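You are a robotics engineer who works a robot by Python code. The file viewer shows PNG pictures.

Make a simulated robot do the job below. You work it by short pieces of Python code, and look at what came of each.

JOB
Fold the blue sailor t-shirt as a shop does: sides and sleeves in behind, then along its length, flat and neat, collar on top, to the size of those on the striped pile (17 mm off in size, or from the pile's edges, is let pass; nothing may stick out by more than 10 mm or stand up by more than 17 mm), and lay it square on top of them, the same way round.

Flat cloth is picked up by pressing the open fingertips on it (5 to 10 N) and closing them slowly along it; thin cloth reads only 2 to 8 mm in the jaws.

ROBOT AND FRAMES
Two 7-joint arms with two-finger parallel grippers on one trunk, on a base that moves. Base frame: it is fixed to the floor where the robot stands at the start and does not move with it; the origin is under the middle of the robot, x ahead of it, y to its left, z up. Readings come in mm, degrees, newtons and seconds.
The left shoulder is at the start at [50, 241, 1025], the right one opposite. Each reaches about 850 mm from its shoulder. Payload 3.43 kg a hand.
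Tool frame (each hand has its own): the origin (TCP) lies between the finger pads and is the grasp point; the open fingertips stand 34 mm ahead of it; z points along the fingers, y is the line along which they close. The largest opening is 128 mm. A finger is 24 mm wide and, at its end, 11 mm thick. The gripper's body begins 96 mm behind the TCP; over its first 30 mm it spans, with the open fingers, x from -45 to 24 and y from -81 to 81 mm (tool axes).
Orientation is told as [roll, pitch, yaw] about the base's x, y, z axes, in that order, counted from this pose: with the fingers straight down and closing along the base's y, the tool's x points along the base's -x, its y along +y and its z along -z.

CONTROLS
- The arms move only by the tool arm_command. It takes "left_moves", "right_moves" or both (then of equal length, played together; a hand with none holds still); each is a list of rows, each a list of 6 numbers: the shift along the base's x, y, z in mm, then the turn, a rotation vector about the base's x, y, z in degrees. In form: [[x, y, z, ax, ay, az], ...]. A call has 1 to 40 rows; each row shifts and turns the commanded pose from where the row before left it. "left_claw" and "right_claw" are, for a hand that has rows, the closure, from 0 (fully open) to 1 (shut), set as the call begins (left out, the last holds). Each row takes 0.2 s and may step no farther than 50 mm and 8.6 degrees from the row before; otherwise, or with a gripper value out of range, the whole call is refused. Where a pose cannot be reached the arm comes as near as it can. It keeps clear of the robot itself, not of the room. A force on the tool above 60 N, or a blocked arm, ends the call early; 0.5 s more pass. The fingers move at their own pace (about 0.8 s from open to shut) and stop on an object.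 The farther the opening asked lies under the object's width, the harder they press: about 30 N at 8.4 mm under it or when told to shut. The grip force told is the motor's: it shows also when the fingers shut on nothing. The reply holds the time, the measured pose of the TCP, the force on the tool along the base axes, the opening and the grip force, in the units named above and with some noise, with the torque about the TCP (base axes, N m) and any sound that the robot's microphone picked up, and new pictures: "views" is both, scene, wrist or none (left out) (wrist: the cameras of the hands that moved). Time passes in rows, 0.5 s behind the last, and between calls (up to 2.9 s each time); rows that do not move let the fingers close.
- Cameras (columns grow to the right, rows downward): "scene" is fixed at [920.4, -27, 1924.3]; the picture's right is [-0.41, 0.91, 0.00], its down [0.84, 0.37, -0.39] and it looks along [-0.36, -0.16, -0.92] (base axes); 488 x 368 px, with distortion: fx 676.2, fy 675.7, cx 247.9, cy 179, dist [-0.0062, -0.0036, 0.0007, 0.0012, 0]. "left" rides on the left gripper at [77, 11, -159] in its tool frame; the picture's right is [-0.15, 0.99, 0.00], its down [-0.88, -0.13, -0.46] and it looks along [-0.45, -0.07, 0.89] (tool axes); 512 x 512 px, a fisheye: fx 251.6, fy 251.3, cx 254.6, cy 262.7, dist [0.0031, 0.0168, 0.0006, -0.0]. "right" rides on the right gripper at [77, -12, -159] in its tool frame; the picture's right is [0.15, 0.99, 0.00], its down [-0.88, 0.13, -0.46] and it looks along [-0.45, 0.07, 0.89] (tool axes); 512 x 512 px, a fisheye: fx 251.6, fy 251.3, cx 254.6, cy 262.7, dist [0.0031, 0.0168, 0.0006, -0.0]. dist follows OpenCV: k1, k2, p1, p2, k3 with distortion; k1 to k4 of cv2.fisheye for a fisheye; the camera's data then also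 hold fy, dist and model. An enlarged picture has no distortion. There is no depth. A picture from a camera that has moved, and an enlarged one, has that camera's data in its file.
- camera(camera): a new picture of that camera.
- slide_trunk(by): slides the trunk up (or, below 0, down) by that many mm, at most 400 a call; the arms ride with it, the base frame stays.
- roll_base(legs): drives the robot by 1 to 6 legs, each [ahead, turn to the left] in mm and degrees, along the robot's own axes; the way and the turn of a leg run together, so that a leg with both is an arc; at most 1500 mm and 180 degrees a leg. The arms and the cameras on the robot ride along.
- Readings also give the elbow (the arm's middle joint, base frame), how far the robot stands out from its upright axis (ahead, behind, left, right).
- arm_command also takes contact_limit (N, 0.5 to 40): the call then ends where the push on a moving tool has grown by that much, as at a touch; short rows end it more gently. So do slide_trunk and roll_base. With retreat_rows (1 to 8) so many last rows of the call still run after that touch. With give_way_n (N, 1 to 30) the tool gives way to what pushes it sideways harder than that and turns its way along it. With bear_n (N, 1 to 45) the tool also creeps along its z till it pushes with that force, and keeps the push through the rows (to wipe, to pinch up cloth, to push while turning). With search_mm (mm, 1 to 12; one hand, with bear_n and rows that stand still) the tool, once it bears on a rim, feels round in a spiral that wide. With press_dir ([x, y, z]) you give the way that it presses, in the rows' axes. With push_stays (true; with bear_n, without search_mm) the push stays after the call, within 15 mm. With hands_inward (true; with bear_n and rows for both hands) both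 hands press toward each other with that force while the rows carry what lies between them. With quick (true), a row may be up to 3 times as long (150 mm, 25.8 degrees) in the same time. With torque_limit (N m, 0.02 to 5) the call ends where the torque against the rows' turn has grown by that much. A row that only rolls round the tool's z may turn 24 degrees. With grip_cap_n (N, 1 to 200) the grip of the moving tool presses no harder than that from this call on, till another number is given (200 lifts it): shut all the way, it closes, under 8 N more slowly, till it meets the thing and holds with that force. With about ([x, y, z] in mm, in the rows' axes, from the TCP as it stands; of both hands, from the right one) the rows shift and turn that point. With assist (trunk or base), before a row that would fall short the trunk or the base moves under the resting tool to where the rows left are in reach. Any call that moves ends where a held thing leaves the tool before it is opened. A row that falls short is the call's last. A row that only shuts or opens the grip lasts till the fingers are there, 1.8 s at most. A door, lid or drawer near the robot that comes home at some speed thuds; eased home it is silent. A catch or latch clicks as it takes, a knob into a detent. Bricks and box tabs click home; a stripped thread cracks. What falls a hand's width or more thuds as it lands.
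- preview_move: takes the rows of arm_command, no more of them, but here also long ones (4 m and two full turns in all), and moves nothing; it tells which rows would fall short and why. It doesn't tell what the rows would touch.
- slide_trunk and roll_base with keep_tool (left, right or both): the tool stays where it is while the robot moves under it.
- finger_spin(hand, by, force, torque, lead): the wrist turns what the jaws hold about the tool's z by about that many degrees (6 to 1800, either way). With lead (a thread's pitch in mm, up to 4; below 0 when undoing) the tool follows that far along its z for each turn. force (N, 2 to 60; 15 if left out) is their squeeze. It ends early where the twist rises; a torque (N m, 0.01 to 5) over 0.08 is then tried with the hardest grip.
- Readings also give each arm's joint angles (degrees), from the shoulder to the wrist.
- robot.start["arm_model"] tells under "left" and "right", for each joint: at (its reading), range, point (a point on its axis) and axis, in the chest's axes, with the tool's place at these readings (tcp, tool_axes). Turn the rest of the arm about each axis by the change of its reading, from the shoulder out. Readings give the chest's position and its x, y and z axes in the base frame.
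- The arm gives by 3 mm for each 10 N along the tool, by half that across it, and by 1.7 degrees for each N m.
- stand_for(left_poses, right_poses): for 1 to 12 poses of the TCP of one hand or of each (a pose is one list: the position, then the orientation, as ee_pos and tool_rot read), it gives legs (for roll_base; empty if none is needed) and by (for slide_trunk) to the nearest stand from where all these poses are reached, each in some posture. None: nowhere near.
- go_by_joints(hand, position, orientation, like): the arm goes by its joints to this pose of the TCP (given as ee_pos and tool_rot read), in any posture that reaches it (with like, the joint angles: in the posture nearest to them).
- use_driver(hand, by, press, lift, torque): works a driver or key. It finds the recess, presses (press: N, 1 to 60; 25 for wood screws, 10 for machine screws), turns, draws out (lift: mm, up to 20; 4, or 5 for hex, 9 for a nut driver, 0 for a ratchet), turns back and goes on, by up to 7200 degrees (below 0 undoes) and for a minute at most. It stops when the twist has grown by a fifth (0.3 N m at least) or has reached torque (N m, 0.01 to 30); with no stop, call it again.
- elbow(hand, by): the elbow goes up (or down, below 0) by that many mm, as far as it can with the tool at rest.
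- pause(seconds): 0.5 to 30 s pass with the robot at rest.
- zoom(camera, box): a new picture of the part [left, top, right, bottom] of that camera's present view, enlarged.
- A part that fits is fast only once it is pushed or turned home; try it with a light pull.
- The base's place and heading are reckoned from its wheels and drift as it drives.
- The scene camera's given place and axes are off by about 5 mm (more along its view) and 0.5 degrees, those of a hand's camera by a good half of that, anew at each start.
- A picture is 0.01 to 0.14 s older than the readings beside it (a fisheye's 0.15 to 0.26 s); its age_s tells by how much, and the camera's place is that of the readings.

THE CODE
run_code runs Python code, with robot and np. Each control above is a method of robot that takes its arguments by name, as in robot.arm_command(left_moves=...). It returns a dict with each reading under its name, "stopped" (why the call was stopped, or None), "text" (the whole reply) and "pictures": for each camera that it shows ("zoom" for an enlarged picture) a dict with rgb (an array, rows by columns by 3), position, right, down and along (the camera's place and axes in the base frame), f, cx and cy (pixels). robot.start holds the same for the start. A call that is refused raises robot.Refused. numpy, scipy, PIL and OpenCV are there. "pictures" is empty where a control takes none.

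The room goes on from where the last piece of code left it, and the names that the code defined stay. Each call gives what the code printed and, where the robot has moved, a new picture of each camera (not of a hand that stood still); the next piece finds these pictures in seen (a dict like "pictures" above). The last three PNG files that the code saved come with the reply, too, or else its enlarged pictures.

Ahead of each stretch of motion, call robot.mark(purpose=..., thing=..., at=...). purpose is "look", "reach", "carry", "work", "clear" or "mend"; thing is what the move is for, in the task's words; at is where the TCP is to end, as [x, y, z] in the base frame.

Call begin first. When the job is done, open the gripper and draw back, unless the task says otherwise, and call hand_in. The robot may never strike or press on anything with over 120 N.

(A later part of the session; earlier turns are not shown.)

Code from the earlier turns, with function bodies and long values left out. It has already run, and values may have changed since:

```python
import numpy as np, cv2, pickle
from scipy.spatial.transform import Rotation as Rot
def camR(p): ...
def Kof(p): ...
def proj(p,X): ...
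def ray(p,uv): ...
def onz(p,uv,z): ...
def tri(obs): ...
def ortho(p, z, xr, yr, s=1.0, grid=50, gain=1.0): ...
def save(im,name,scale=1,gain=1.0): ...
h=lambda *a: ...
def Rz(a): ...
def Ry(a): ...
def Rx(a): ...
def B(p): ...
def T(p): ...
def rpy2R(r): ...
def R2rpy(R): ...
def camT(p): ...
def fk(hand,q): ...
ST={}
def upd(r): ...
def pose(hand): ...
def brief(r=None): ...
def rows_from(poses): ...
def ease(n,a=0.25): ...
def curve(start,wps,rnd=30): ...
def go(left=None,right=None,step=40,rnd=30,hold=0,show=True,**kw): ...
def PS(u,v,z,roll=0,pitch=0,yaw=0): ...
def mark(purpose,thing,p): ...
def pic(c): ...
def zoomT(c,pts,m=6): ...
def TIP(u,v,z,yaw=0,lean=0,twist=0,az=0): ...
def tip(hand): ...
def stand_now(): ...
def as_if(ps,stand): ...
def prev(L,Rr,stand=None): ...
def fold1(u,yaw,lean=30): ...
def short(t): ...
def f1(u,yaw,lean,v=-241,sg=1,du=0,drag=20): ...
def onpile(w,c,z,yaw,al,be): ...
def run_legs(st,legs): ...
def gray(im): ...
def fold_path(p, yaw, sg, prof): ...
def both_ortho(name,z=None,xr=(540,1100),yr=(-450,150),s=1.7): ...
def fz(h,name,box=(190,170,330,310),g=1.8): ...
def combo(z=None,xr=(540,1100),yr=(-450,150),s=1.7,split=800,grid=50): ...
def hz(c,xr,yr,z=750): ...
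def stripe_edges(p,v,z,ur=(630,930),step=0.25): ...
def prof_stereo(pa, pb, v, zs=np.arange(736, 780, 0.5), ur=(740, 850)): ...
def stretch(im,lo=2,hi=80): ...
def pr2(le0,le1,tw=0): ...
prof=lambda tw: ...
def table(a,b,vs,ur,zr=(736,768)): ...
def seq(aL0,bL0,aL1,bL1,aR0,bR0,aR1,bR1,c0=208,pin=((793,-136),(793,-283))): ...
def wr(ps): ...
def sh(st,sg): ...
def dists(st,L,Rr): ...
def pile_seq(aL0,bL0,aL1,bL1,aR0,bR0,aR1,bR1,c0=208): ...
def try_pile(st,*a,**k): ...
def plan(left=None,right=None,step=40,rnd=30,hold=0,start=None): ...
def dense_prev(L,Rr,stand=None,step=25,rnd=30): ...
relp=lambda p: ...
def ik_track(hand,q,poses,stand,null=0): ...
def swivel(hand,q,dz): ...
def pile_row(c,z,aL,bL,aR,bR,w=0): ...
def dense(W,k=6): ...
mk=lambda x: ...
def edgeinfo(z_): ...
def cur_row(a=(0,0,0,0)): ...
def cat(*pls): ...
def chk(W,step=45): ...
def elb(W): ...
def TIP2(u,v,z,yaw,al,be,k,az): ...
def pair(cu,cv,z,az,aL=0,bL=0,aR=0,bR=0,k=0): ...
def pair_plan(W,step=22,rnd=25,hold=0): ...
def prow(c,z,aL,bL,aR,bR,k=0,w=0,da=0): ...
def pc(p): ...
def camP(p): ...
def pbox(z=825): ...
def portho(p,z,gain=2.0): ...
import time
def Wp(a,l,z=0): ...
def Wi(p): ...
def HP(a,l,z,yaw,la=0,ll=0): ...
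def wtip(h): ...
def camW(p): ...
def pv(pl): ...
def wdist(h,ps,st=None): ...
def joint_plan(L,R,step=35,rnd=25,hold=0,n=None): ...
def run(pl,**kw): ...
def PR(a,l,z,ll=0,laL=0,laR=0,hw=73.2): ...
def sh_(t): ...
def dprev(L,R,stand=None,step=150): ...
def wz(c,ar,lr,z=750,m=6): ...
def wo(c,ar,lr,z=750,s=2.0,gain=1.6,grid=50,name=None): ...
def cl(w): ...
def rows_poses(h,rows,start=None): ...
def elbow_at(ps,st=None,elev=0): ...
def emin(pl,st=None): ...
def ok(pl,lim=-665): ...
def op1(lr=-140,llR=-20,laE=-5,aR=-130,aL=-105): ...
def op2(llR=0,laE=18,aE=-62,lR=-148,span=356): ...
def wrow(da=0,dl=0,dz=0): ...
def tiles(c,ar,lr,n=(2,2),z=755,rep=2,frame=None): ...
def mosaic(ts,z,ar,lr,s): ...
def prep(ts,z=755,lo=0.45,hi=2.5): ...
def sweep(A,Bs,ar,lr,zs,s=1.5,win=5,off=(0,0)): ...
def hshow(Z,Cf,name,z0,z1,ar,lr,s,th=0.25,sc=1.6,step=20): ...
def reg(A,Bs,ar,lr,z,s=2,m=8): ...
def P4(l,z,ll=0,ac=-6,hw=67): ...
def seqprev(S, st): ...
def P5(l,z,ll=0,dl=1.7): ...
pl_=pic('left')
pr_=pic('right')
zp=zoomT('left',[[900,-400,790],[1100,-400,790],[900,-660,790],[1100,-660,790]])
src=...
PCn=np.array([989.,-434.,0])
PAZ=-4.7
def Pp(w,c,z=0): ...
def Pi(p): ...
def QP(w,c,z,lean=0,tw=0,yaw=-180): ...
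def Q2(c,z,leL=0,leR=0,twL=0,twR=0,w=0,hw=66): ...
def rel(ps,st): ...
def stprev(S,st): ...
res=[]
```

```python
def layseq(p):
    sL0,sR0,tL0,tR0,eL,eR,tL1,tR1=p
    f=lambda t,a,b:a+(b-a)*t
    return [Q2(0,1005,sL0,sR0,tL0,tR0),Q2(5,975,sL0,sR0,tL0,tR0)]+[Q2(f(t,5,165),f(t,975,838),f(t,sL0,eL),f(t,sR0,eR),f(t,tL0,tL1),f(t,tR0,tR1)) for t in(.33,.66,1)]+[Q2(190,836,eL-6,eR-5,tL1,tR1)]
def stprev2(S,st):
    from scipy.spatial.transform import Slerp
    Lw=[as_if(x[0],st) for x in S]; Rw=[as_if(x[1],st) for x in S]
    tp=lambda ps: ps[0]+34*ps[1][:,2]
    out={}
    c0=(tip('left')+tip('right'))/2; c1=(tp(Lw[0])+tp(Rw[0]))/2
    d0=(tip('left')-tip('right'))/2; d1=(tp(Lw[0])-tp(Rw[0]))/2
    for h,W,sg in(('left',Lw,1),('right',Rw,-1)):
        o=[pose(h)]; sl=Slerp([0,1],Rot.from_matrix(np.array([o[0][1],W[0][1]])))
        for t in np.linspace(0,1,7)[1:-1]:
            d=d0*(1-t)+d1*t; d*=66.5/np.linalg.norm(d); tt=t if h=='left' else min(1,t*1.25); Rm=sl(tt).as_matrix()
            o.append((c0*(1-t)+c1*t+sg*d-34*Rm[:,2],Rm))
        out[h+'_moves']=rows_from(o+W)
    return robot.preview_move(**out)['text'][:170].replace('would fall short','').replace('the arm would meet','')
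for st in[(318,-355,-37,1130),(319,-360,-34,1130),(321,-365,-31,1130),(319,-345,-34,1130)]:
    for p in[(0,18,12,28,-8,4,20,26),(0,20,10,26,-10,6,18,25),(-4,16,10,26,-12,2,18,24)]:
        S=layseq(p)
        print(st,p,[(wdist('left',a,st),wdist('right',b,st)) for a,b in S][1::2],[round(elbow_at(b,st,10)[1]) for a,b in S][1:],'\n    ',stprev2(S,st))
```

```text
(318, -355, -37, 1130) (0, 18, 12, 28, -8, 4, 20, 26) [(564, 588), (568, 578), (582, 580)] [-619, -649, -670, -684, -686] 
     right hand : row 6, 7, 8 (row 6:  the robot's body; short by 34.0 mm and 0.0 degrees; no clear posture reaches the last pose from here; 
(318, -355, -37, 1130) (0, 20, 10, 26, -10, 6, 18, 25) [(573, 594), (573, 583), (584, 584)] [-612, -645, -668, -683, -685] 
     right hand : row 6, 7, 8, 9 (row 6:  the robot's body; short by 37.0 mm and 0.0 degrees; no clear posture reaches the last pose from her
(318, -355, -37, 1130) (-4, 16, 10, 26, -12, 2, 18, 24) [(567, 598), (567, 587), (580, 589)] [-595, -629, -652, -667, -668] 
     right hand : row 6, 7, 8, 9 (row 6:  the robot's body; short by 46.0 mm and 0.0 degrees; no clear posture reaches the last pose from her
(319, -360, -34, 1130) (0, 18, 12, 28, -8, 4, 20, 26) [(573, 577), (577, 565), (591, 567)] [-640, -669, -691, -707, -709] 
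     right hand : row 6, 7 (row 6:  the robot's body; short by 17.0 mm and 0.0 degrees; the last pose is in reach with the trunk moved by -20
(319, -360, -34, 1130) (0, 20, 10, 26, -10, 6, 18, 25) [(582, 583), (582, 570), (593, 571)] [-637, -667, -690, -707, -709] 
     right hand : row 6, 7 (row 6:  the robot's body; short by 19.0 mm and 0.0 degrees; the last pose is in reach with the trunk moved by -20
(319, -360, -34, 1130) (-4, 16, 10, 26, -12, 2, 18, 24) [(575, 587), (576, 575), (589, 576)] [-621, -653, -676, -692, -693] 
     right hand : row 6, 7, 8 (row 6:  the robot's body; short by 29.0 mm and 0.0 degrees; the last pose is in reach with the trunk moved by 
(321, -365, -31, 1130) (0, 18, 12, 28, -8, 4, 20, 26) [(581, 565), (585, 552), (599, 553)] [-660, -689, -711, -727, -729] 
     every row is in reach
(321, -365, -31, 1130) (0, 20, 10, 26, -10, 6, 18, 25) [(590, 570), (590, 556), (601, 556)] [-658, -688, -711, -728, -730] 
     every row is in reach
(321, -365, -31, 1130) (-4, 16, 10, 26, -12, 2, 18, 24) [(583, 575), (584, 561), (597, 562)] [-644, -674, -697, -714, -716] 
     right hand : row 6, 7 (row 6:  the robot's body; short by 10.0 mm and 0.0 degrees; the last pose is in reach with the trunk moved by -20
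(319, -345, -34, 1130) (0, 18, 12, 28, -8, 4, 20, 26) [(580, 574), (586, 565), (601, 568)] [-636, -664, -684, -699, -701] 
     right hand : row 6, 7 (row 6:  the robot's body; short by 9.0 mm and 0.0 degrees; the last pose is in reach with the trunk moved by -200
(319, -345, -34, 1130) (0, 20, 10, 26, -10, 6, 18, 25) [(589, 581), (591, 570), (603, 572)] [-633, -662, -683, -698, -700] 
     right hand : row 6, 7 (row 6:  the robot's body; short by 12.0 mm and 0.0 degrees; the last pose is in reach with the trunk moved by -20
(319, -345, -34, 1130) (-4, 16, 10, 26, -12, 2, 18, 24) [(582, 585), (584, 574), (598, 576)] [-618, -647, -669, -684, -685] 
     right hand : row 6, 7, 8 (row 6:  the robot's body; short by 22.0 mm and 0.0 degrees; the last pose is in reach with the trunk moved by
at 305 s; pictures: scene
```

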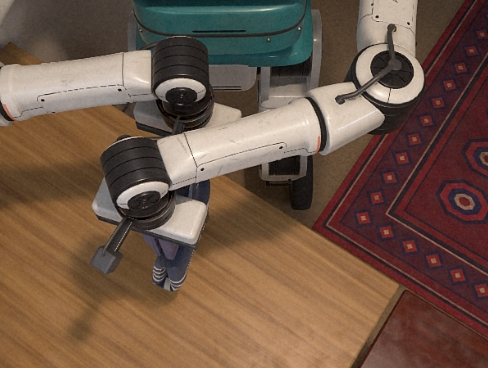

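```python
rng=np.random.default_rng(0); cand=[]
def crossang(ps,st):
    d=(wr(ps)-sh(st,-1))@Rz(st[2]); return np.degrees(np.arctan2(d[1],d[0]))
print([round(crossang(layseq(p)[1][1],st),1) for st,p in(((321,-365,-31,1130),(0,18,12,28,-8,4,20,26)),((321,-365,-31,1130),(-4,16,10,26,-12,2,18,24)),((319,-345,-34,1130),(0,18,12,28,-8,4,20,26)))])
t0=time.time()
while time.time()-t0<40:
    h_=rng.uniform(-40,-24); v0=rng.uniform(-400,-310); cz=rng.choice([1090,1130,1170,1220])
    st=(511-140*np.cos(np.radians(h_))-135*abs(np.sin(np.radians(h_))),v0,h_,cz)
    eL=rng.uniform(-18,2); tL1=rng.uniform(12,26); eR=rng.uniform(-6,10); tR1=rng.uniform(max(14,tL1),30)
    if (tR1-tL1)/7+(eR-eL)/14<1.3: continue
    a,b=Q2(165,838,eL,eR,tL1,tR1)
    if wdist('left',a,st)>590 or wdist('right',b,st)>596 or elbow_at(b,st,10)[1]<-680: continue
    for k in range(30):
        sL0=rng.uniform(-10,10); sR0=rng.uniform(10,30); tL0=rng.uniform(4,20); tR0=rng.uniform(18,32)
        a,b=Q2(5,975,sL0,sR0,tL0,tR0)
        if wdist('left',a,st)>588 or wdist('right',b,st)>592 or crossang(b,st)>40.5: continue
        cost=tL1**2+tR1**2+2*(min(eL-3,0)**2+min(eR-3,0)**2)+0.3*(tL0**2+tR0**2)+0.4*(sR0-sL0)**2
        cand.append((cost,st,(sL0,sR0,tL0,tR0,eL,eR,tL1,tR1)))
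cand.sort(key=lambda x:x[0]); print(len(cand))
for c_,st,p in cand[:14]:
    S=layseq(p); print(round(c_),np.round(st),np.round(p),[(wdist('left',a,st),wdist('right',b,st)) for a,b in S][1::2],min(round(elbow_at(b,st,10)[1]) for a,b in S),stprev2(S,st)[:80])
```

```text
[np.float64(41.4), np.float64(41.8), np.float64(41.7)]
7098
1503 [ 321. -376.  -32. 1090.] [ 10.  25.  16.  26. -14.   4.  16.  17.] [(582, 578), (582, 585), (587, 594)] -679 right hand : row 6 (row 6:  the robot's body; short by 10.0 mm and 0.0 degrees; 
1546 [ 320. -379.  -34. 1170.] [  9.  30.  11.  22. -11.   1.  18.  22.] [(578, 589), (576, 586), (585, 589)] -680 right hand : row 6, 7, 8 (row 6:  the robot's body; short by 15.0 mm and 0.0 deg
1550 [ 322. -396.  -30. 1130.] [  9.  25.  13.  21. -16.  -3.  13.  16.] [(582, 586), (583, 589), (590, 595)] -675 right hand : row 6, 7, 8, 10, 11 (row 6:  the robot's body; short by 15.0 mm and
1576 [ 319. -360.  -35. 1130.] [  3.  28.   9.  23. -12.  -0.  17.  20.] [(586, 590), (582, 591), (590, 596)] -656 right hand : row 6, 7, 8, 9, 10, 11 (row 6:  the robot's body; short by 18.0 mm 
1597 [ 319. -366.  -35. 1090.] [  9.  26.  14.  24. -13.   3.  18.  20.] [(584, 592), (576, 591), (579, 595)] -667 right hand : row 6, 7, 8, 9 (row 6:  the robot's body; short by 24.0 mm and 0.0 
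1605 [ 320. -377.  -34. 1130.] [  6.  27.  20.  23. -13.   3.  16.  20.] [(543, 590), (566, 588), (584, 591)] -680 right hand : row 6, 7, 8 (row 6:  the robot's body; short by 21.0 mm and 0.0 deg
1607 [ 319. -354.  -36. 1090.] [ 9. 29. 20. 28. -9.  8. 19. 22.] [(561, 577), (575, 582), (589, 590)] -680 right hand : row 6 (row 6:  the robot's body; short by 9.0 mm and 0.0 degrees; n
1619 [ 320. -379.  -34. 1170.] [  3.  27.   9.  23. -11.   1.  18.  22.] [(577, 587), (575, 585), (585, 589)] -680 right hand : row 6, 7, 8 (row 6:  the robot's body; short by 16.0 mm and 0.0 deg
1620 [ 320. -380.  -33. 1170.] [ 10.  26.  15.  22. -14.  -2.  16.  20.] [(566, 590), (574, 590), (587, 595)] -664 right hand : row 6, 7, 8, 9, 10, 11 (row 6:  the robot's body; short by 19.0 mm 
1623 [ 320. -365.  -33. 1130.] [  7.  29.  14.  27. -12.   3.  18.  20.] [(577, 568), (579, 579), (589, 590)] -684 every row is in reach
1639 [ 320. -365.  -33. 1130.] [ -1.  25.  10.  24. -12.   3.  18.  20.] [(580, 581), (579, 583), (589, 590)] -678 right hand : row 6, 7 (row 6:  the robot's body; short by 9.0 mm and 0.0 degrees
1646 [ 319. -366.  -34. 1170.] [  9.  25.  12.  24. -14.  -1.  18.  20.] [(577, 585), (577, 589), (587, 596)] -661 right hand : row 6, 7, 8, 9, 10, 11 (row 6:  the robot's body; short by 15.0 mm 
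1647 [ 319. -354.  -34. 1090.] [  9.  27.  19.  29. -12.   7.  19.  19.] [(569, 569), (577, 582), (588, 594)] -679 every row is in reach
1659 [ 320. -371.  -33. 1170.] [ 10.  27.  15.  23. -15.   2.  16.  20.] [(568, 584), (577, 584), (590, 590)] -678 right hand : row 6, 7 (row 6:  the robot's body; short by 11.0 mm and 0.0 degree
at 305 s; pictures: scene
```

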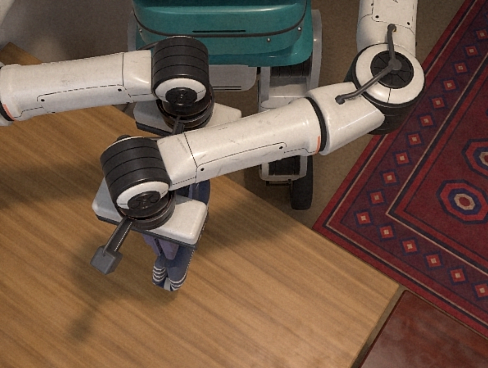

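```python
def search(stf,n=15,top=40,elb_lim=-680,show=4):
    cand=[]; t0=time.time()
    while time.time()-t0<n:
        st=stf()
        eL=rng.uniform(-22,2); tL1=rng.uniform(12,28); eR=rng.uniform(-6,10); tR1=rng.uniform(max(14,tL1),32)
        if (tR1-tL1)/7+(eR-eL)/14<1.3: continue
        a,b=Q2(165,838,eL,eR,tL1,tR1)
        if wdist('left',a,st)>592 or wdist('right',b,st)>596 or elbow_at(b,st,10)[1]<elb_lim: continue
        for k in range(8):
            sL0=rng.uniform(-6,12); sR0=rng.uniform(16,32); tL0=rng.uniform(6,22); tR0=rng.uniform(22,33)
            a,b=Q2(5,975,sL0,sR0,tL0,tR0)
            if wdist('left',a,st)>590 or wdist('right',b,st)>580 or crossang(b,st)>40: continue
            cost=tL1**2+tR1**2+2*(min(eL-3,0)**2+min(eR-3,0)**2)+0.3*(tL0**2+tR0**2)+0.4*(sR0-sL0)**2
            cand.append((cost,st,(sL0,sR0,tL0,tR0,eL,eR,tL1,tR1)))
    cand.sort(key=lambda x:x[0]); out=[]
    for c_,st,p in cand[:top]:
        S=layseq(p); t=stprev2(S,st)
        if 'every' in t:
            print(round(c_),np.round(st),np.round(p),[(wdist('left',a,st),wdist('right',b,st)) for a,b in S][1::2],min(round(elbow_at(b,st,10)[1]) for a,b in S)); out.append((c_,st,p))
            if len(out)>=show: break
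    return out
for cz in(1222,1120):
    print(cz); o=search(lambda:(314,rng.uniform(-385,-330),rng.uniform(-36,-29),cz))
```

```text
1222
1966 [ 314. -378.  -32. 1222.] [ 12.  26.  13.  27. -15.   1.  21.  22.] [(584, 569), (581, 581), (592, 593)] -684
1972 [ 314. -373.  -33. 1222.] [ 12.  29.  13.  26. -14.   6.  22.  22.] [(584, 573), (579, 583), (590, 594)] -686
1974 [ 314. -370.  -34. 1222.] [ 10.  29.  13.  27. -13.   0.  20.  25.] [(577, 573), (580, 582), (593, 593)] -678
1991 [ 314. -369.  -35. 1222.] [ 10.  32.  17.  30. -11.   2.  20.  25.] [(555, 565), (574, 580), (594, 593)] -687
1120
1635 [ 314. -366.  -34. 1120.] [ 10.  30.  13.  27. -11.   5.  19.  21.] [(590, 574), (583, 583), (588, 592)] -682
1671 [ 314. -372.  -34. 1120.] [  6.  31.  16.  28. -10.   6.  19.  20.] [(567, 572), (574, 584), (586, 594)] -686
1681 [ 314. -379.  -33. 1120.] [  1.  30.  10.  27. -12.   4.  17.  19.] [(588, 573), (582, 584), (589, 595)] -686
1682 [ 314. -375.  -32. 1120.] [  6.  30.  13.  26. -13.   5.  19.  19.] [(586, 576), (579, 586), (585, 595)] -684
at 305 s; pictures: scene
```

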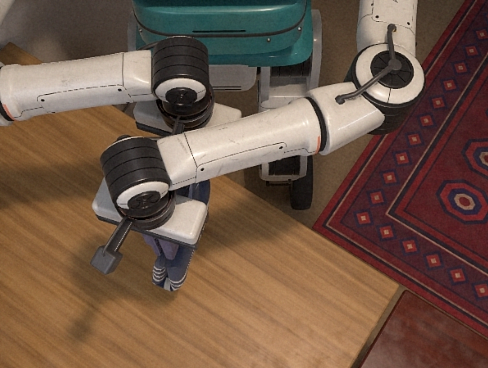

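```python
STF=(314.,-366.,-33.5,1120.); ST1=(254.2,-348.,0.,1120.)
def carry(ps,sa,sb):
    Q=Rz(sb[2]-sa[2]); return (Q@(ps[0]-np.array([sa[0],sa[1],0]))+np.array([sb[0],sb[1],0]),Q@ps[1])
F0=Q2(2,1008,8,30,14,27)
X2=[carry(p,STF,ST1) for p in F0]
Fh=Q2(2,1008,4,18,10,18)
X1=[carry(p,STF,ST1) for p in Fh]; X1=[(p[0]+np.array([-95,-75,0.]),p[1]) for p in X1]
tp=lambda ps: ps[0]+34*ps[1][:,2]
print([tp(p).round() for p in X1],[tp(p).round() for p in X2],tip('left').round(),tip('right').round())
s0=stand_now()
for st in[s0,(s0[0],s0[1],s0[2],1120),(283,-343,17,1120),ST1]:
    print(np.round(st),[wdist(h_,p,st) for h_,p in zip(('left','right'),X1)],round(elbow_at(X1[1],st)[1]),stprev2([X1],st))
print(stprev2([X1,X2],ST1))
```

```text
[array([ 818.,  -77., 1008.]), array([ 703., -141., 1008.])] [array([ 913.,   -2., 1008.]), array([ 798.,  -66., 1008.])] [ 748. -124. 1007.] [ 623. -162. 1008.]
[ 313. -330.   34. 1222.] [569, 311] -521 every row is in reach
[ 313. -330.   34. 1120.] [587, 337] -518 every row is in reach
[ 283 -343   17 1120] [548, 429] -542 every row is in reach
[ 254. -348.    0. 1120.] [506, 514] -537 every row is in reach
every row is in reach
at 305 s; pictures: scene
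```

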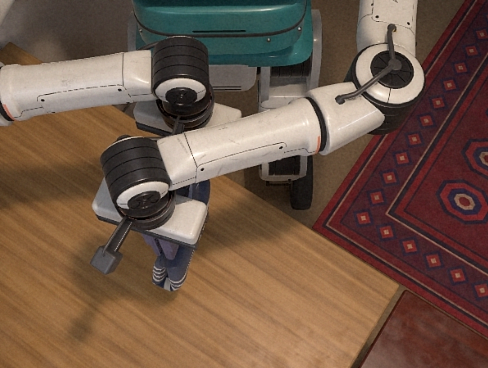

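```python
mark('carry','folded blue sailor t-shirt',Q2(165,838,-11,5,19,21)[0][0])
pl=joint_plan([X1[0]],[X1[1]],step=20)
if ok(pl):
    r=run(pl)
    r=upd(robot.roll_base(legs=[[-62,-33.8]],keep_tool='both')); brief(r); print([l for l in r['text'].split('\n') if 'leant' in l or 'short' in l])
    if not r['stopped']:
        r=upd(robot.slide_trunk(by=1120-ST['chest position'][2],keep_tool='both')); brief(r); print([l for l in r['text'].split('\n') if 'leant' in l or 'short' in l])
print(tip('left').round(1),tip('right').round(1))
pl_=pic('left'); pr_=pic('right')
save(ortho(pl_,741,(440,1200),(-800,250),0.9,50,1.6),'a.png')
save(ortho(pr_,741,(440,1200),(-800,250),0.9,50,1.6),'b.png')
```

```text
rows 9 | every row is in reach | right elbow v -521
l uvz [ 814.4  -81.2 1041.8] rpy [  -3.4   10.4 -152.1] F [-2.1  0.   0.3] w 5.2 gf 30.0 elb [ 508.    7. 1246.] q [ 94. -10. -86.  51. -99.  92.  55.]
r uvz [ 699.3 -154.  1038. ] rpy [ -19.5   16.7 -157.1] F [-1.1  0.5 -2.9] w 7.0 gf 23.3 elb [ 796. -521. 1203.] q [  85.   41.  -78.  126. -106.   81.   93.]
base [ 312.7 -330.2] 33.8 chest z 1222.1 out [620.0, 280.0, 300.0, 490.0] t 307.2
tips W [ 148.1   93.3 1008.4] [  20.1   62.  1007.3]
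l uvz [ 808.1  -64.8 1041.1] rpy [  -3.2   10.  -150.4] F [-1.3 -0.3  1.1] w 5.2 gf 29.8 elb [ 542.   86. 1237.] q [ 93.  40. -86.  83. -99.  97.  70.]
r uvz [ 694.4 -141.3 1038.3] rpy [ -19.6   16.4 -155.7] F [-1.4  0.6 -5.1] w 7.0 gf 22.6 elb [ 616. -532. 1206.] q [ 87.  -5. -80.  78. -99.  74.  56.]
base [ 254.  -346.3] 1.5 chest z 1220.6 out [640.0, 280.0, 490.0, 300.0] t 312.9
[]
l uvz [ 807.7  -65.1 1041.6] rpy [  -3.2   10.  -150.5] F [-1.3  0.5  1. ] w 5.2 gf 30.3 elb [ 546.   71. 1181.] q [102.  36. -82.  76. -95. 107.  66.]
r uvz [ 695.  -141.2 1039.3] rpy [ -19.6   16.4 -155.7] F [-0.9  0.3 -4.6] w 7.0 gf 23.1 elb [ 611. -520. 1161.] q [ 96.  -7. -72.  72. -92.  82.  55.]
base [ 254.  -346.3] 1.5 chest z 1122.0 out [630.0, 280.0, 480.0, 300.0] t 315.1
[]
[ 811.9  -60.5 1008.2] [ 698.6 -127.1 1008.6]
at 315 s; pictures: scene, right, left, a.png, b.png
```

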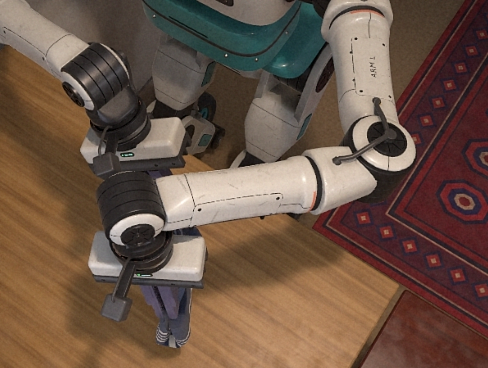

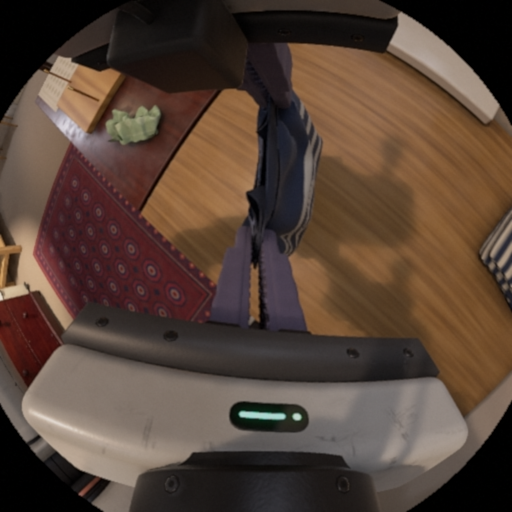

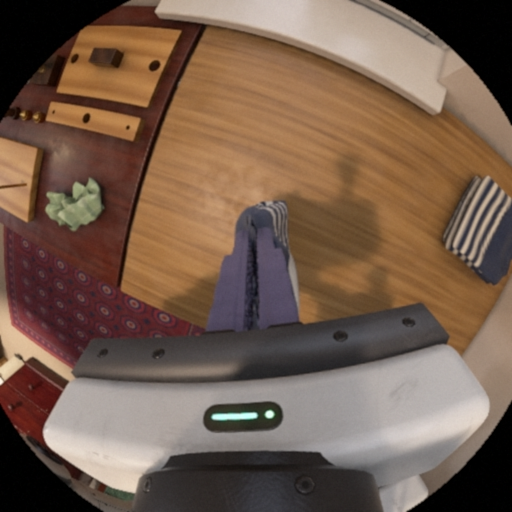

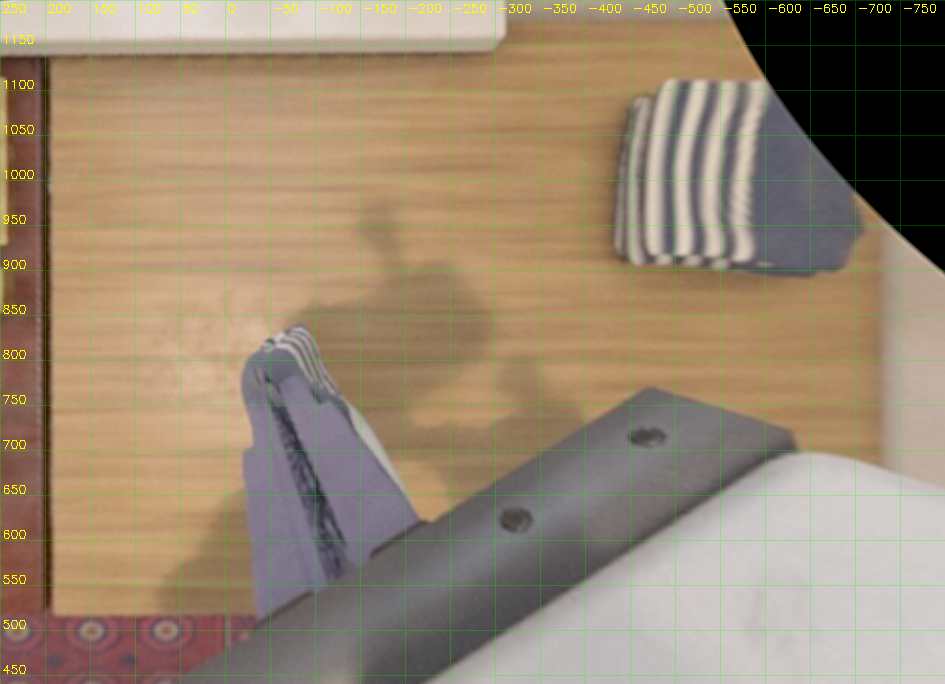

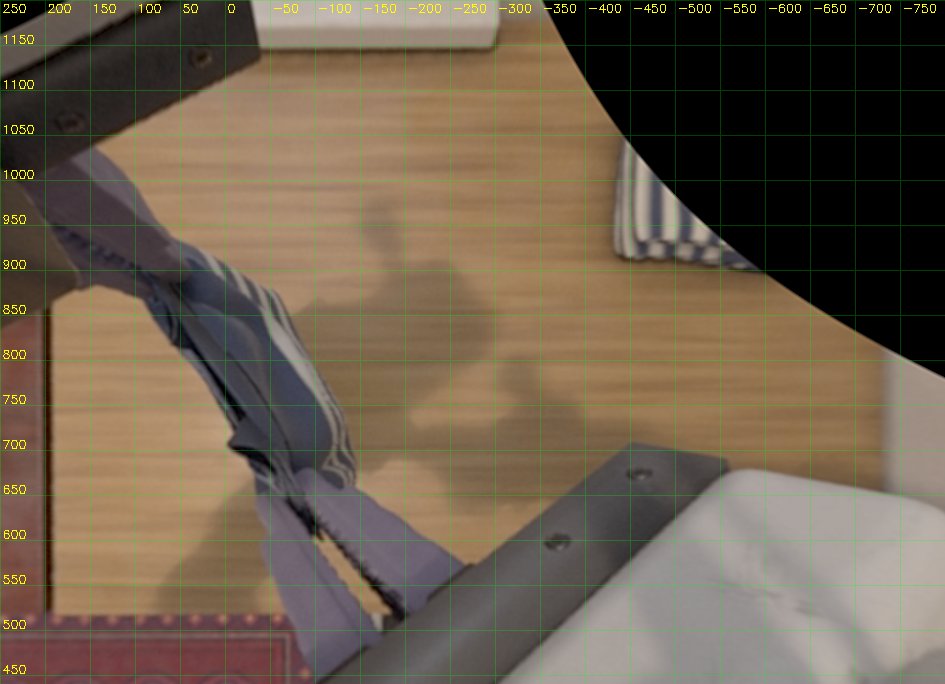

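```python
PCn=np.array([990.,-420.,0]); PAZ=-4.0
s0=stand_now(); legs=[[59,-34.3]]; e=run_legs(s0,legs)[-1]; STF=(e[0],e[1],e[2],s0[3]); print(np.round(STF,1),'trunk front',round(e[0]+140*np.cos(np.radians(e[2]))+135*abs(np.sin(np.radians(e[2])))))
F0=Q2(4,1010,8,30,14,27); X2=[carry(p,STF,s0) for p in F0]
print('elbow at end',elbow_at(F0[1],STF).round(),[wdist(h_,p,STF) for h_,p in zip(('left','right'),F0)])
pl=joint_plan([X2[0]],[X2[1]],step=20)
if ok(pl):
    r=run(pl)
    if not r['stopped']:
        r=upd(robot.roll_base(legs=legs)); brief(r); print([l for l in r['text'].split('\n') if 'leant' in l or 'short' in l or 'stopped' in l])
        print(Pi(tip('left')).round(1),Pi(tip('right')).round(1))
```

```text
[ 310.  -362.   -32.8 1122. ] trunk front 501
elbow at end [ 522. -652. 1171.] [593, 583]
rows 8 | every row is in reach | right elbow v -524
l uvz [ 902.6   10.9 1042.2] rpy [  -8.1   14.1 -151.5] F [-4.1 -1.  -0.5] w 5.2 gf 29.7 elb [ 5.800e+02 -1.000e+00  1.196e+03] q [ 105.   22.  -91.   35. -101.   98.   39.]
r uvz [ 787.7  -68.8 1034.5] rpy [ -33.1   23.2 -164. ] F [ 0.3 -1.4 -3.6] w 7.0 gf 22.7 elb [ 593. -467. 1166.] q [ 99. -18. -82.  42. -79.  61.  38.]
base [ 254.  -346.3] 1.5 chest z 1120.1 out [730.0, 280.0, 390.0, 300.0] t 318.0
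tips W [ 258.4  162.7 1009.6] [ 130.8  127.6 1008.3]
l uvz [1048.3 -415.8 1042.4] rpy [ -8.4  14.2 175.3] F [-1.8 -0.1  0.5] w 5.0 gf 29.9 elb [ 772. -251. 1196.] q [ 105.   22.  -92.   36. -101.   98.   39.]
r uvz [ 908.5 -420.  1035. ] rpy [-33.2  23.3 163.3] F [-0.3  0.6 -3.9] w 7.0 gf 26.6 elb [ 528. -649. 1166.] q [ 99. -17. -82.  43. -79.  61.  37.]
base [ 311.8 -361.9] -31.4 chest z 1120.1 out [730.0, 280.0, 390.0, 300.0] t 320.7
[]
[  66.2  -13.2 1009.8] [ -66.2  -10.  1008.9]
at 321 s; pictures: scene, right, left
```

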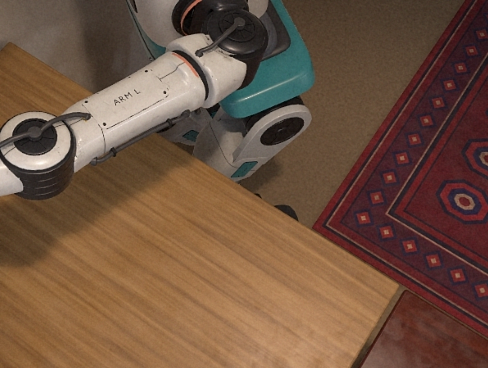

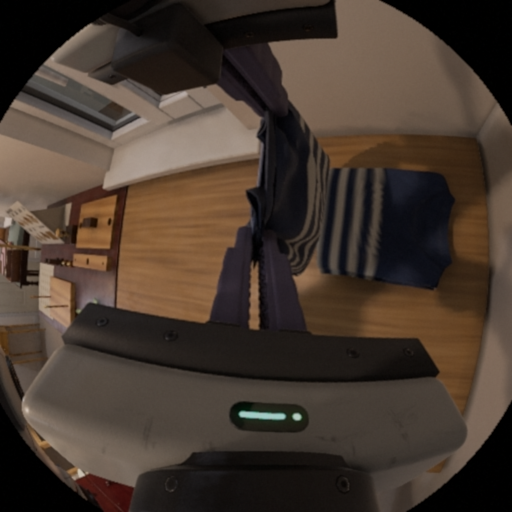

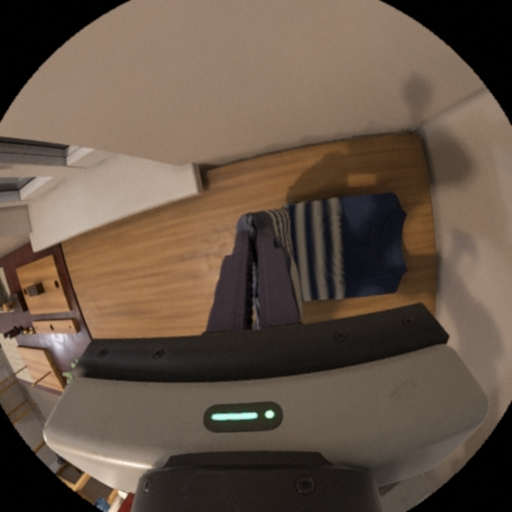

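```python
PHI=PAZ; M0=PCn.copy()
ar=(-130,130); lr=(-330,60)
pl_,_=wo('left',ar,lr,797,2.6,name='a.png',gain=2.0)
pr_,_=wo('right',ar,lr,797,2.6,name='b.png',gain=2.2)
a=ortho(camW(pic('left')),741,(-250,250),(-380,-200),1.6,50,1.8); b=ortho(camW(pic('right')),741,(-250,250),(-380,-200),1.6,50,1.8)
save(np.hstack([a,b]),'c.png')
print(np.round(pl_['position']),np.round(pr_['position']))
```

```text
[  93.  -28. 1212.] [ -83.  -86. 1193.]
at 323 s; pictures: a.png, b.png, c.png
```

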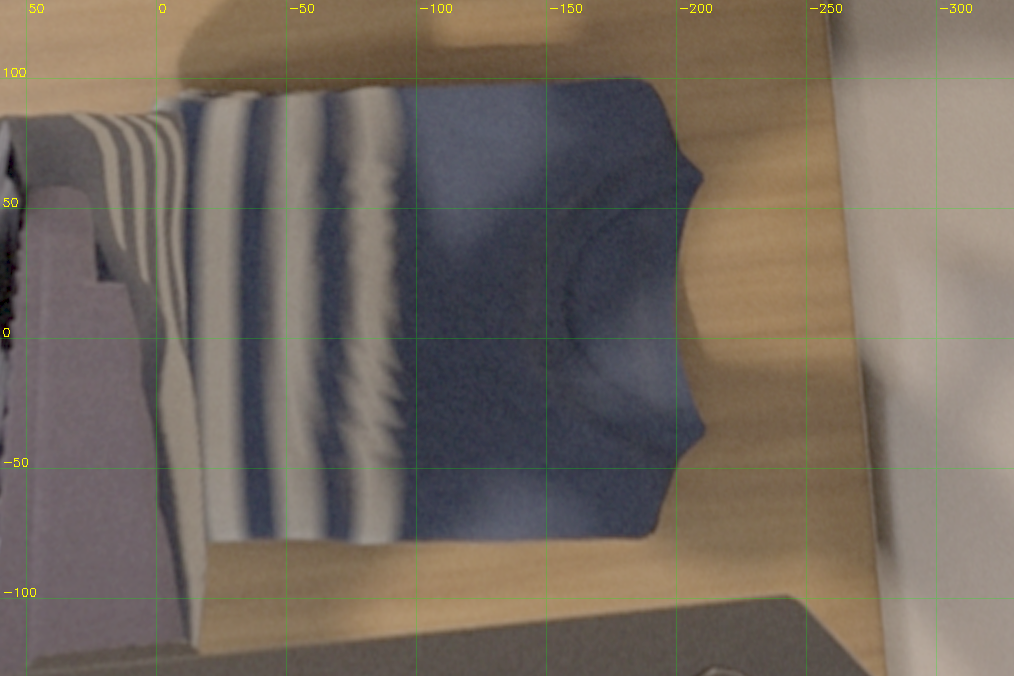

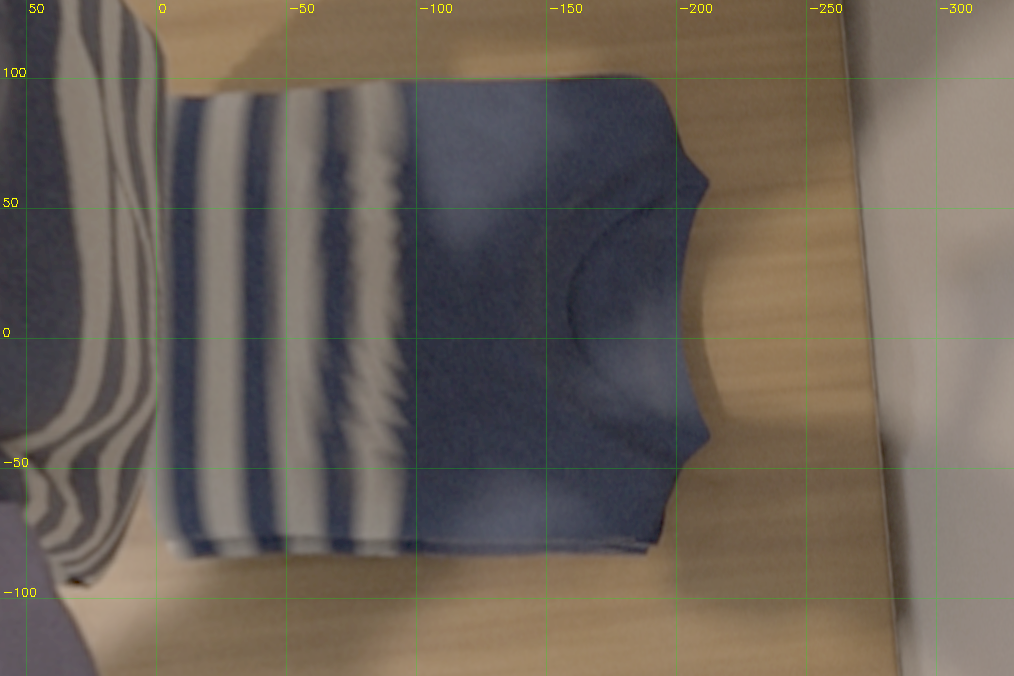

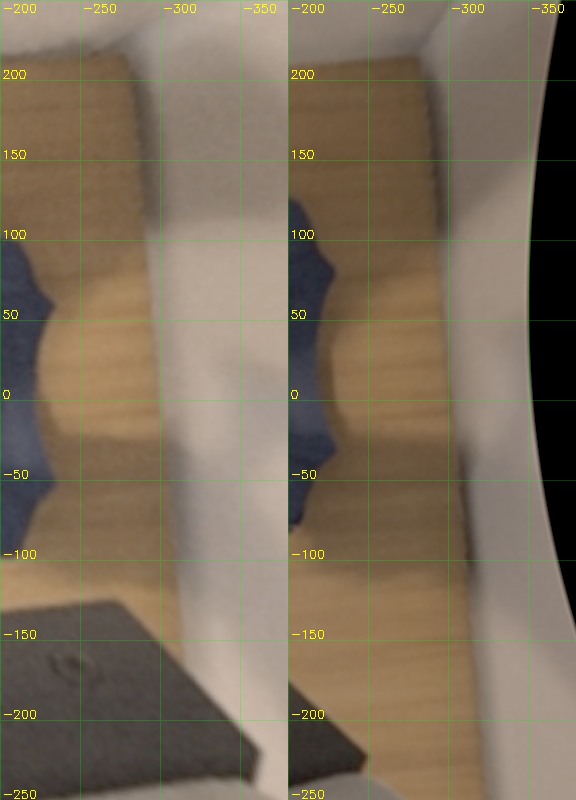

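```python
PCn=Wp(9.5,10); PAZ=-4.7; PHI=PAZ; M0=PCn.copy(); print(PCn,Pi(tip('left')).round(1),Pi(tip('right')).round(1))
st=stand_now()
PATH=[(-2,997),(12,982),(58,948),(112,897),(158,848),(170,833)]
def lay2(p,w=3,path=PATH):
    sL0,sR0,tL0,tR0,eL,eR,tL1,tR1=p; out=[]
    for c,z in path:
        t=np.clip(c/170,0,1); f=lambda a,b:a+(b-a)*t
        out.append(Q2(c,z,f(sL0,eL),f(sR0,eR),f(tL0,tL1),f(tR0,tR1),w=w))
    return out
cand=[]; t0=time.time()
while time.time()-t0<20:
    eL=rng.uniform(-22,2); tL1=rng.uniform(12,30); eR=rng.uniform(-8,10); tR1=rng.uniform(max(14,tL1),32)
    if (tR1-tL1)/7+(eR-eL)/14<1.15: continue
    a,b=Q2(172,833,eL,eR,tL1,tR1,w=3)
    if wdist('left',a,st)>594 or wdist('right',b,st)>598 or elbow_at(b,st,10)[1]<-668: continue
    for k in range(8):
        sL0=rng.uniform(-4,12); sR0=rng.uniform(24,36); tL0=rng.uniform(12,24); tR0=rng.uniform(25,34)
        a,b=Q2(-2,997,sL0,sR0,tL0,tR0,w=3)
        if wdist('left',a,st)>594 or wdist('right',b,st)>588 or crossang(b,st)>40.5: continue
        cost=tL1**2+tR1**2+2*(min(eL-3,0)**2+min(eR-3,0)**2)+0.3*(tL0**2+tR0**2)+0.4*(sR0-sL0)**2
        cand.append((cost,(sL0,sR0,tL0,tR0,eL,eR,tL1,tR1)))
cand.sort(key=lambda x:x[0]); print(len(cand)); good=[]
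for c_,p in cand[:120]:
    S=lay2(p); pl=joint_plan([x[0] for x in S],[x[1] for x in S],step=16,rnd=15); t=pv(pl)
    if 'every' in t:
        good.append(p); print(round(c_),np.round(p),[(wdist('left',a,st),wdist('right',b,st)) for a,b in S][::2],[round(elbow_at(b,st,10)[1]) for a,b in S])
        if len(good)>5: break
if not good: print(t)
```

```text
[1000.17442321 -410.687046      0.        ] [  56.6   -3.9 1009.8] [-7.5700e+01  1.0000e+00  1.0089e+03]
18506
1947 [ 11.  32.  17.  28. -13.   3.  22.  22.] [(592, 582), (587, 583), (588, 592)] [-648, -653, -659, -663, -660, -657]
1954 [  9.  32.  17.  28. -14.   6.  20.  21.] [(586, 581), (584, 582), (591, 594)] [-648, -654, -662, -666, -663, -659]
1958 [  8.  33.  16.  28. -14.   5.  20.  21.] [(593, 582), (588, 584), (591, 594)] [-648, -654, -661, -664, -661, -658]
1969 [ 10.  35.  17.  27. -12.   2.  21.  23.] [(592, 581), (587, 582), (591, 589)] [-656, -660, -665, -667, -663, -660]
1975 [  9.  33.  17.  33. -12.   8.  21.  21.] [(588, 563), (584, 570), (591, 592)] [-670, -674, -680, -681, -671, -666]
1986 [ 11.  32.  21.  31. -13.   5.  21.  21.] [(574, 572), (576, 577), (589, 594)] [-659, -664, -669, -669, -661, -656]
at 323 s; pictures: scene
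```

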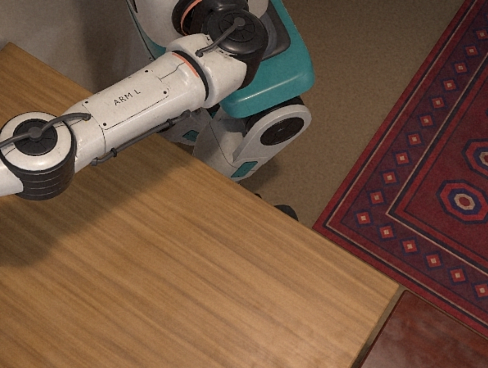

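```python
pp=(11,32,17,28,-13,3,22,22); S=lay2(pp)
pl=joint_plan([x[0] for x in S[:4]],[x[1] for x in S[:4]],step=14,rnd=15)
if ok(pl,-672):
    r=run(pl)
    pl_,_=wo('left',(-130,130),(-250,70),810,2.8,name='a.png',gain=2.0)
    pr_,_=wo('right',(-130,130),(-250,70),810,2.8,name='b.png',gain=2.2)
    print(np.round(pl_['position']),np.round(pr_['position']))
```

```text
rows 15 | every row is in reach | right elbow v -665
l uvz [1047.5 -524.7  928.9] rpy [  4.7  20.4 177. ] F [-1.3  0.9 -0.4] w 5.0 gf 29.9 elb [ 776. -269. 1134.] q [  93.   19.  -89.   42. -103.   76.   52.]
r uvz [ 913.6 -523.2  927.3] rpy [-14.3  23.5 169.7] F [ 0.9 -0.6 -3.7] w 7.0 gf 26.6 elb [ 529. -662. 1135.] q [ 93. -15. -93.  39. -86.  63.  30.]
base [ 311.8 -362. ] -31.4 chest z 1120.1 out [740.0, 280.0, 380.0, 300.0] t 326.3
tips W [  68.4 -112.2  897.1] [ -63.2 -112.2  897.1]
[  74. -107. 1105.] [ -72. -149. 1102.]
at 326 s; pictures: scene, right, left, a.png, b.png
```

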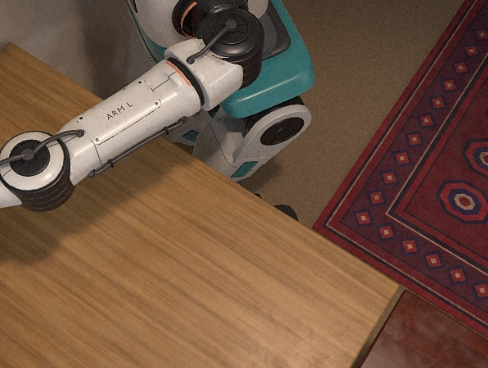

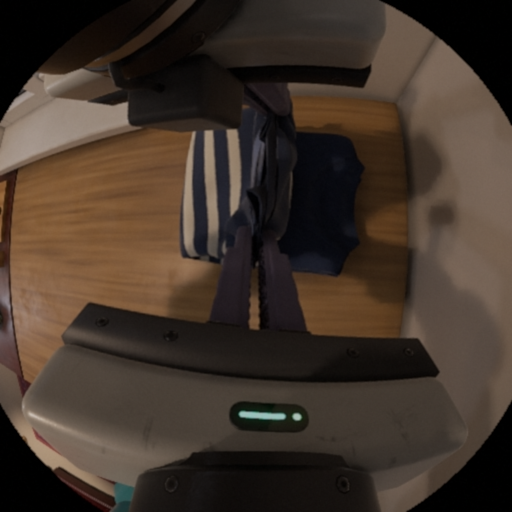

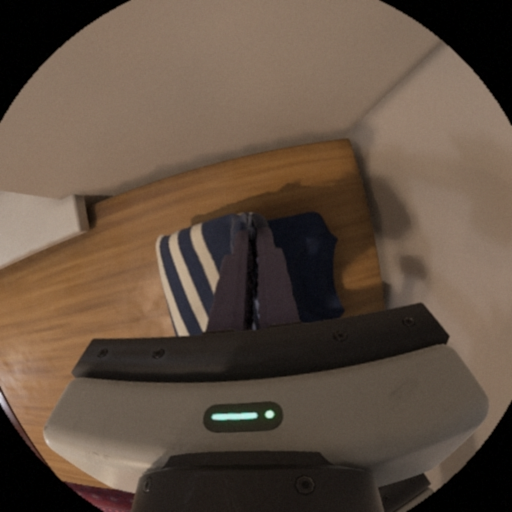

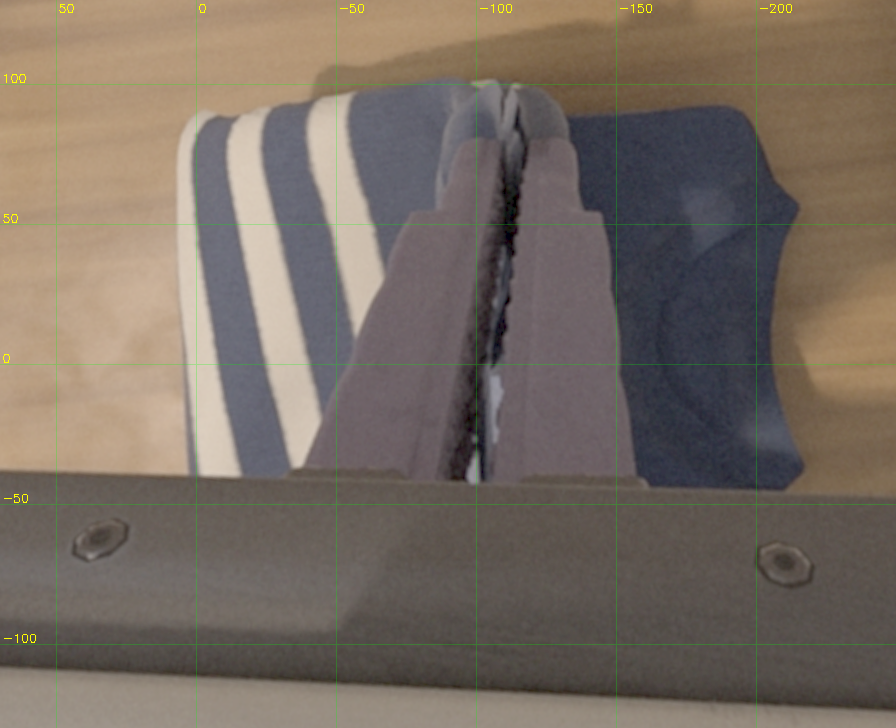

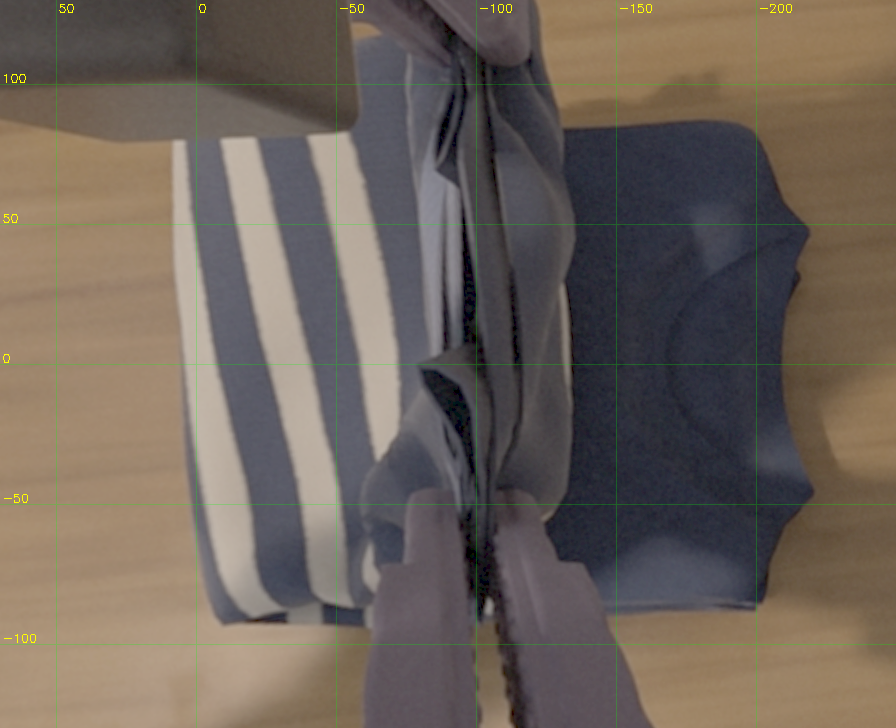

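```python
S=lay2(pp,w=1.5,path=[(156,850),(168,834)])
pl=joint_plan([x[0] for x in S],[x[1] for x in S],step=13,rnd=15)
if ok(pl,-672):
    r=run(pl)
    pl_,_=wo('left',(-130,130),(-250,70),815,2.8,name='a.png',gain=2.0)
    pr_,_=wo('right',(-130,130),(-250,70),815,2.8,name='b.png',gain=2.2)
    print(np.round(pl_['position']),np.round(pr_['position']))
```

```text
rows 8 | every row is in reach | right elbow v -667
l uvz [1041.7 -575.6  865.8] rpy [  13.7   21.3 -179.7] F [-0.9  1.9  1. ] w 5.0 gf 30.1 elb [ 770. -286. 1096.] q [  85.   16.  -88.   39. -104.   64.   55.]
r uvz [ 909.7 -573.3  865.6] rpy [ -3.8  21.9 173.8] F [ 1.   0.2 -1.9] w 7.0 gf 26.7 elb [ 530. -655. 1111.] q [ 89. -17. -99.  33. -90.  63.  25.]
base [ 311.8 -361.9] -31.4 chest z 1120.2 out [760.0, 280.0, 360.0, 300.0] t 328.4
tips W [  67.5 -167.9  835. ] [ -64.1 -167.6  834.1]
[  68. -133. 1041.] [ -65. -170. 1042.]
at 329 s; pictures: scene, right, left, a.png, b.png
```

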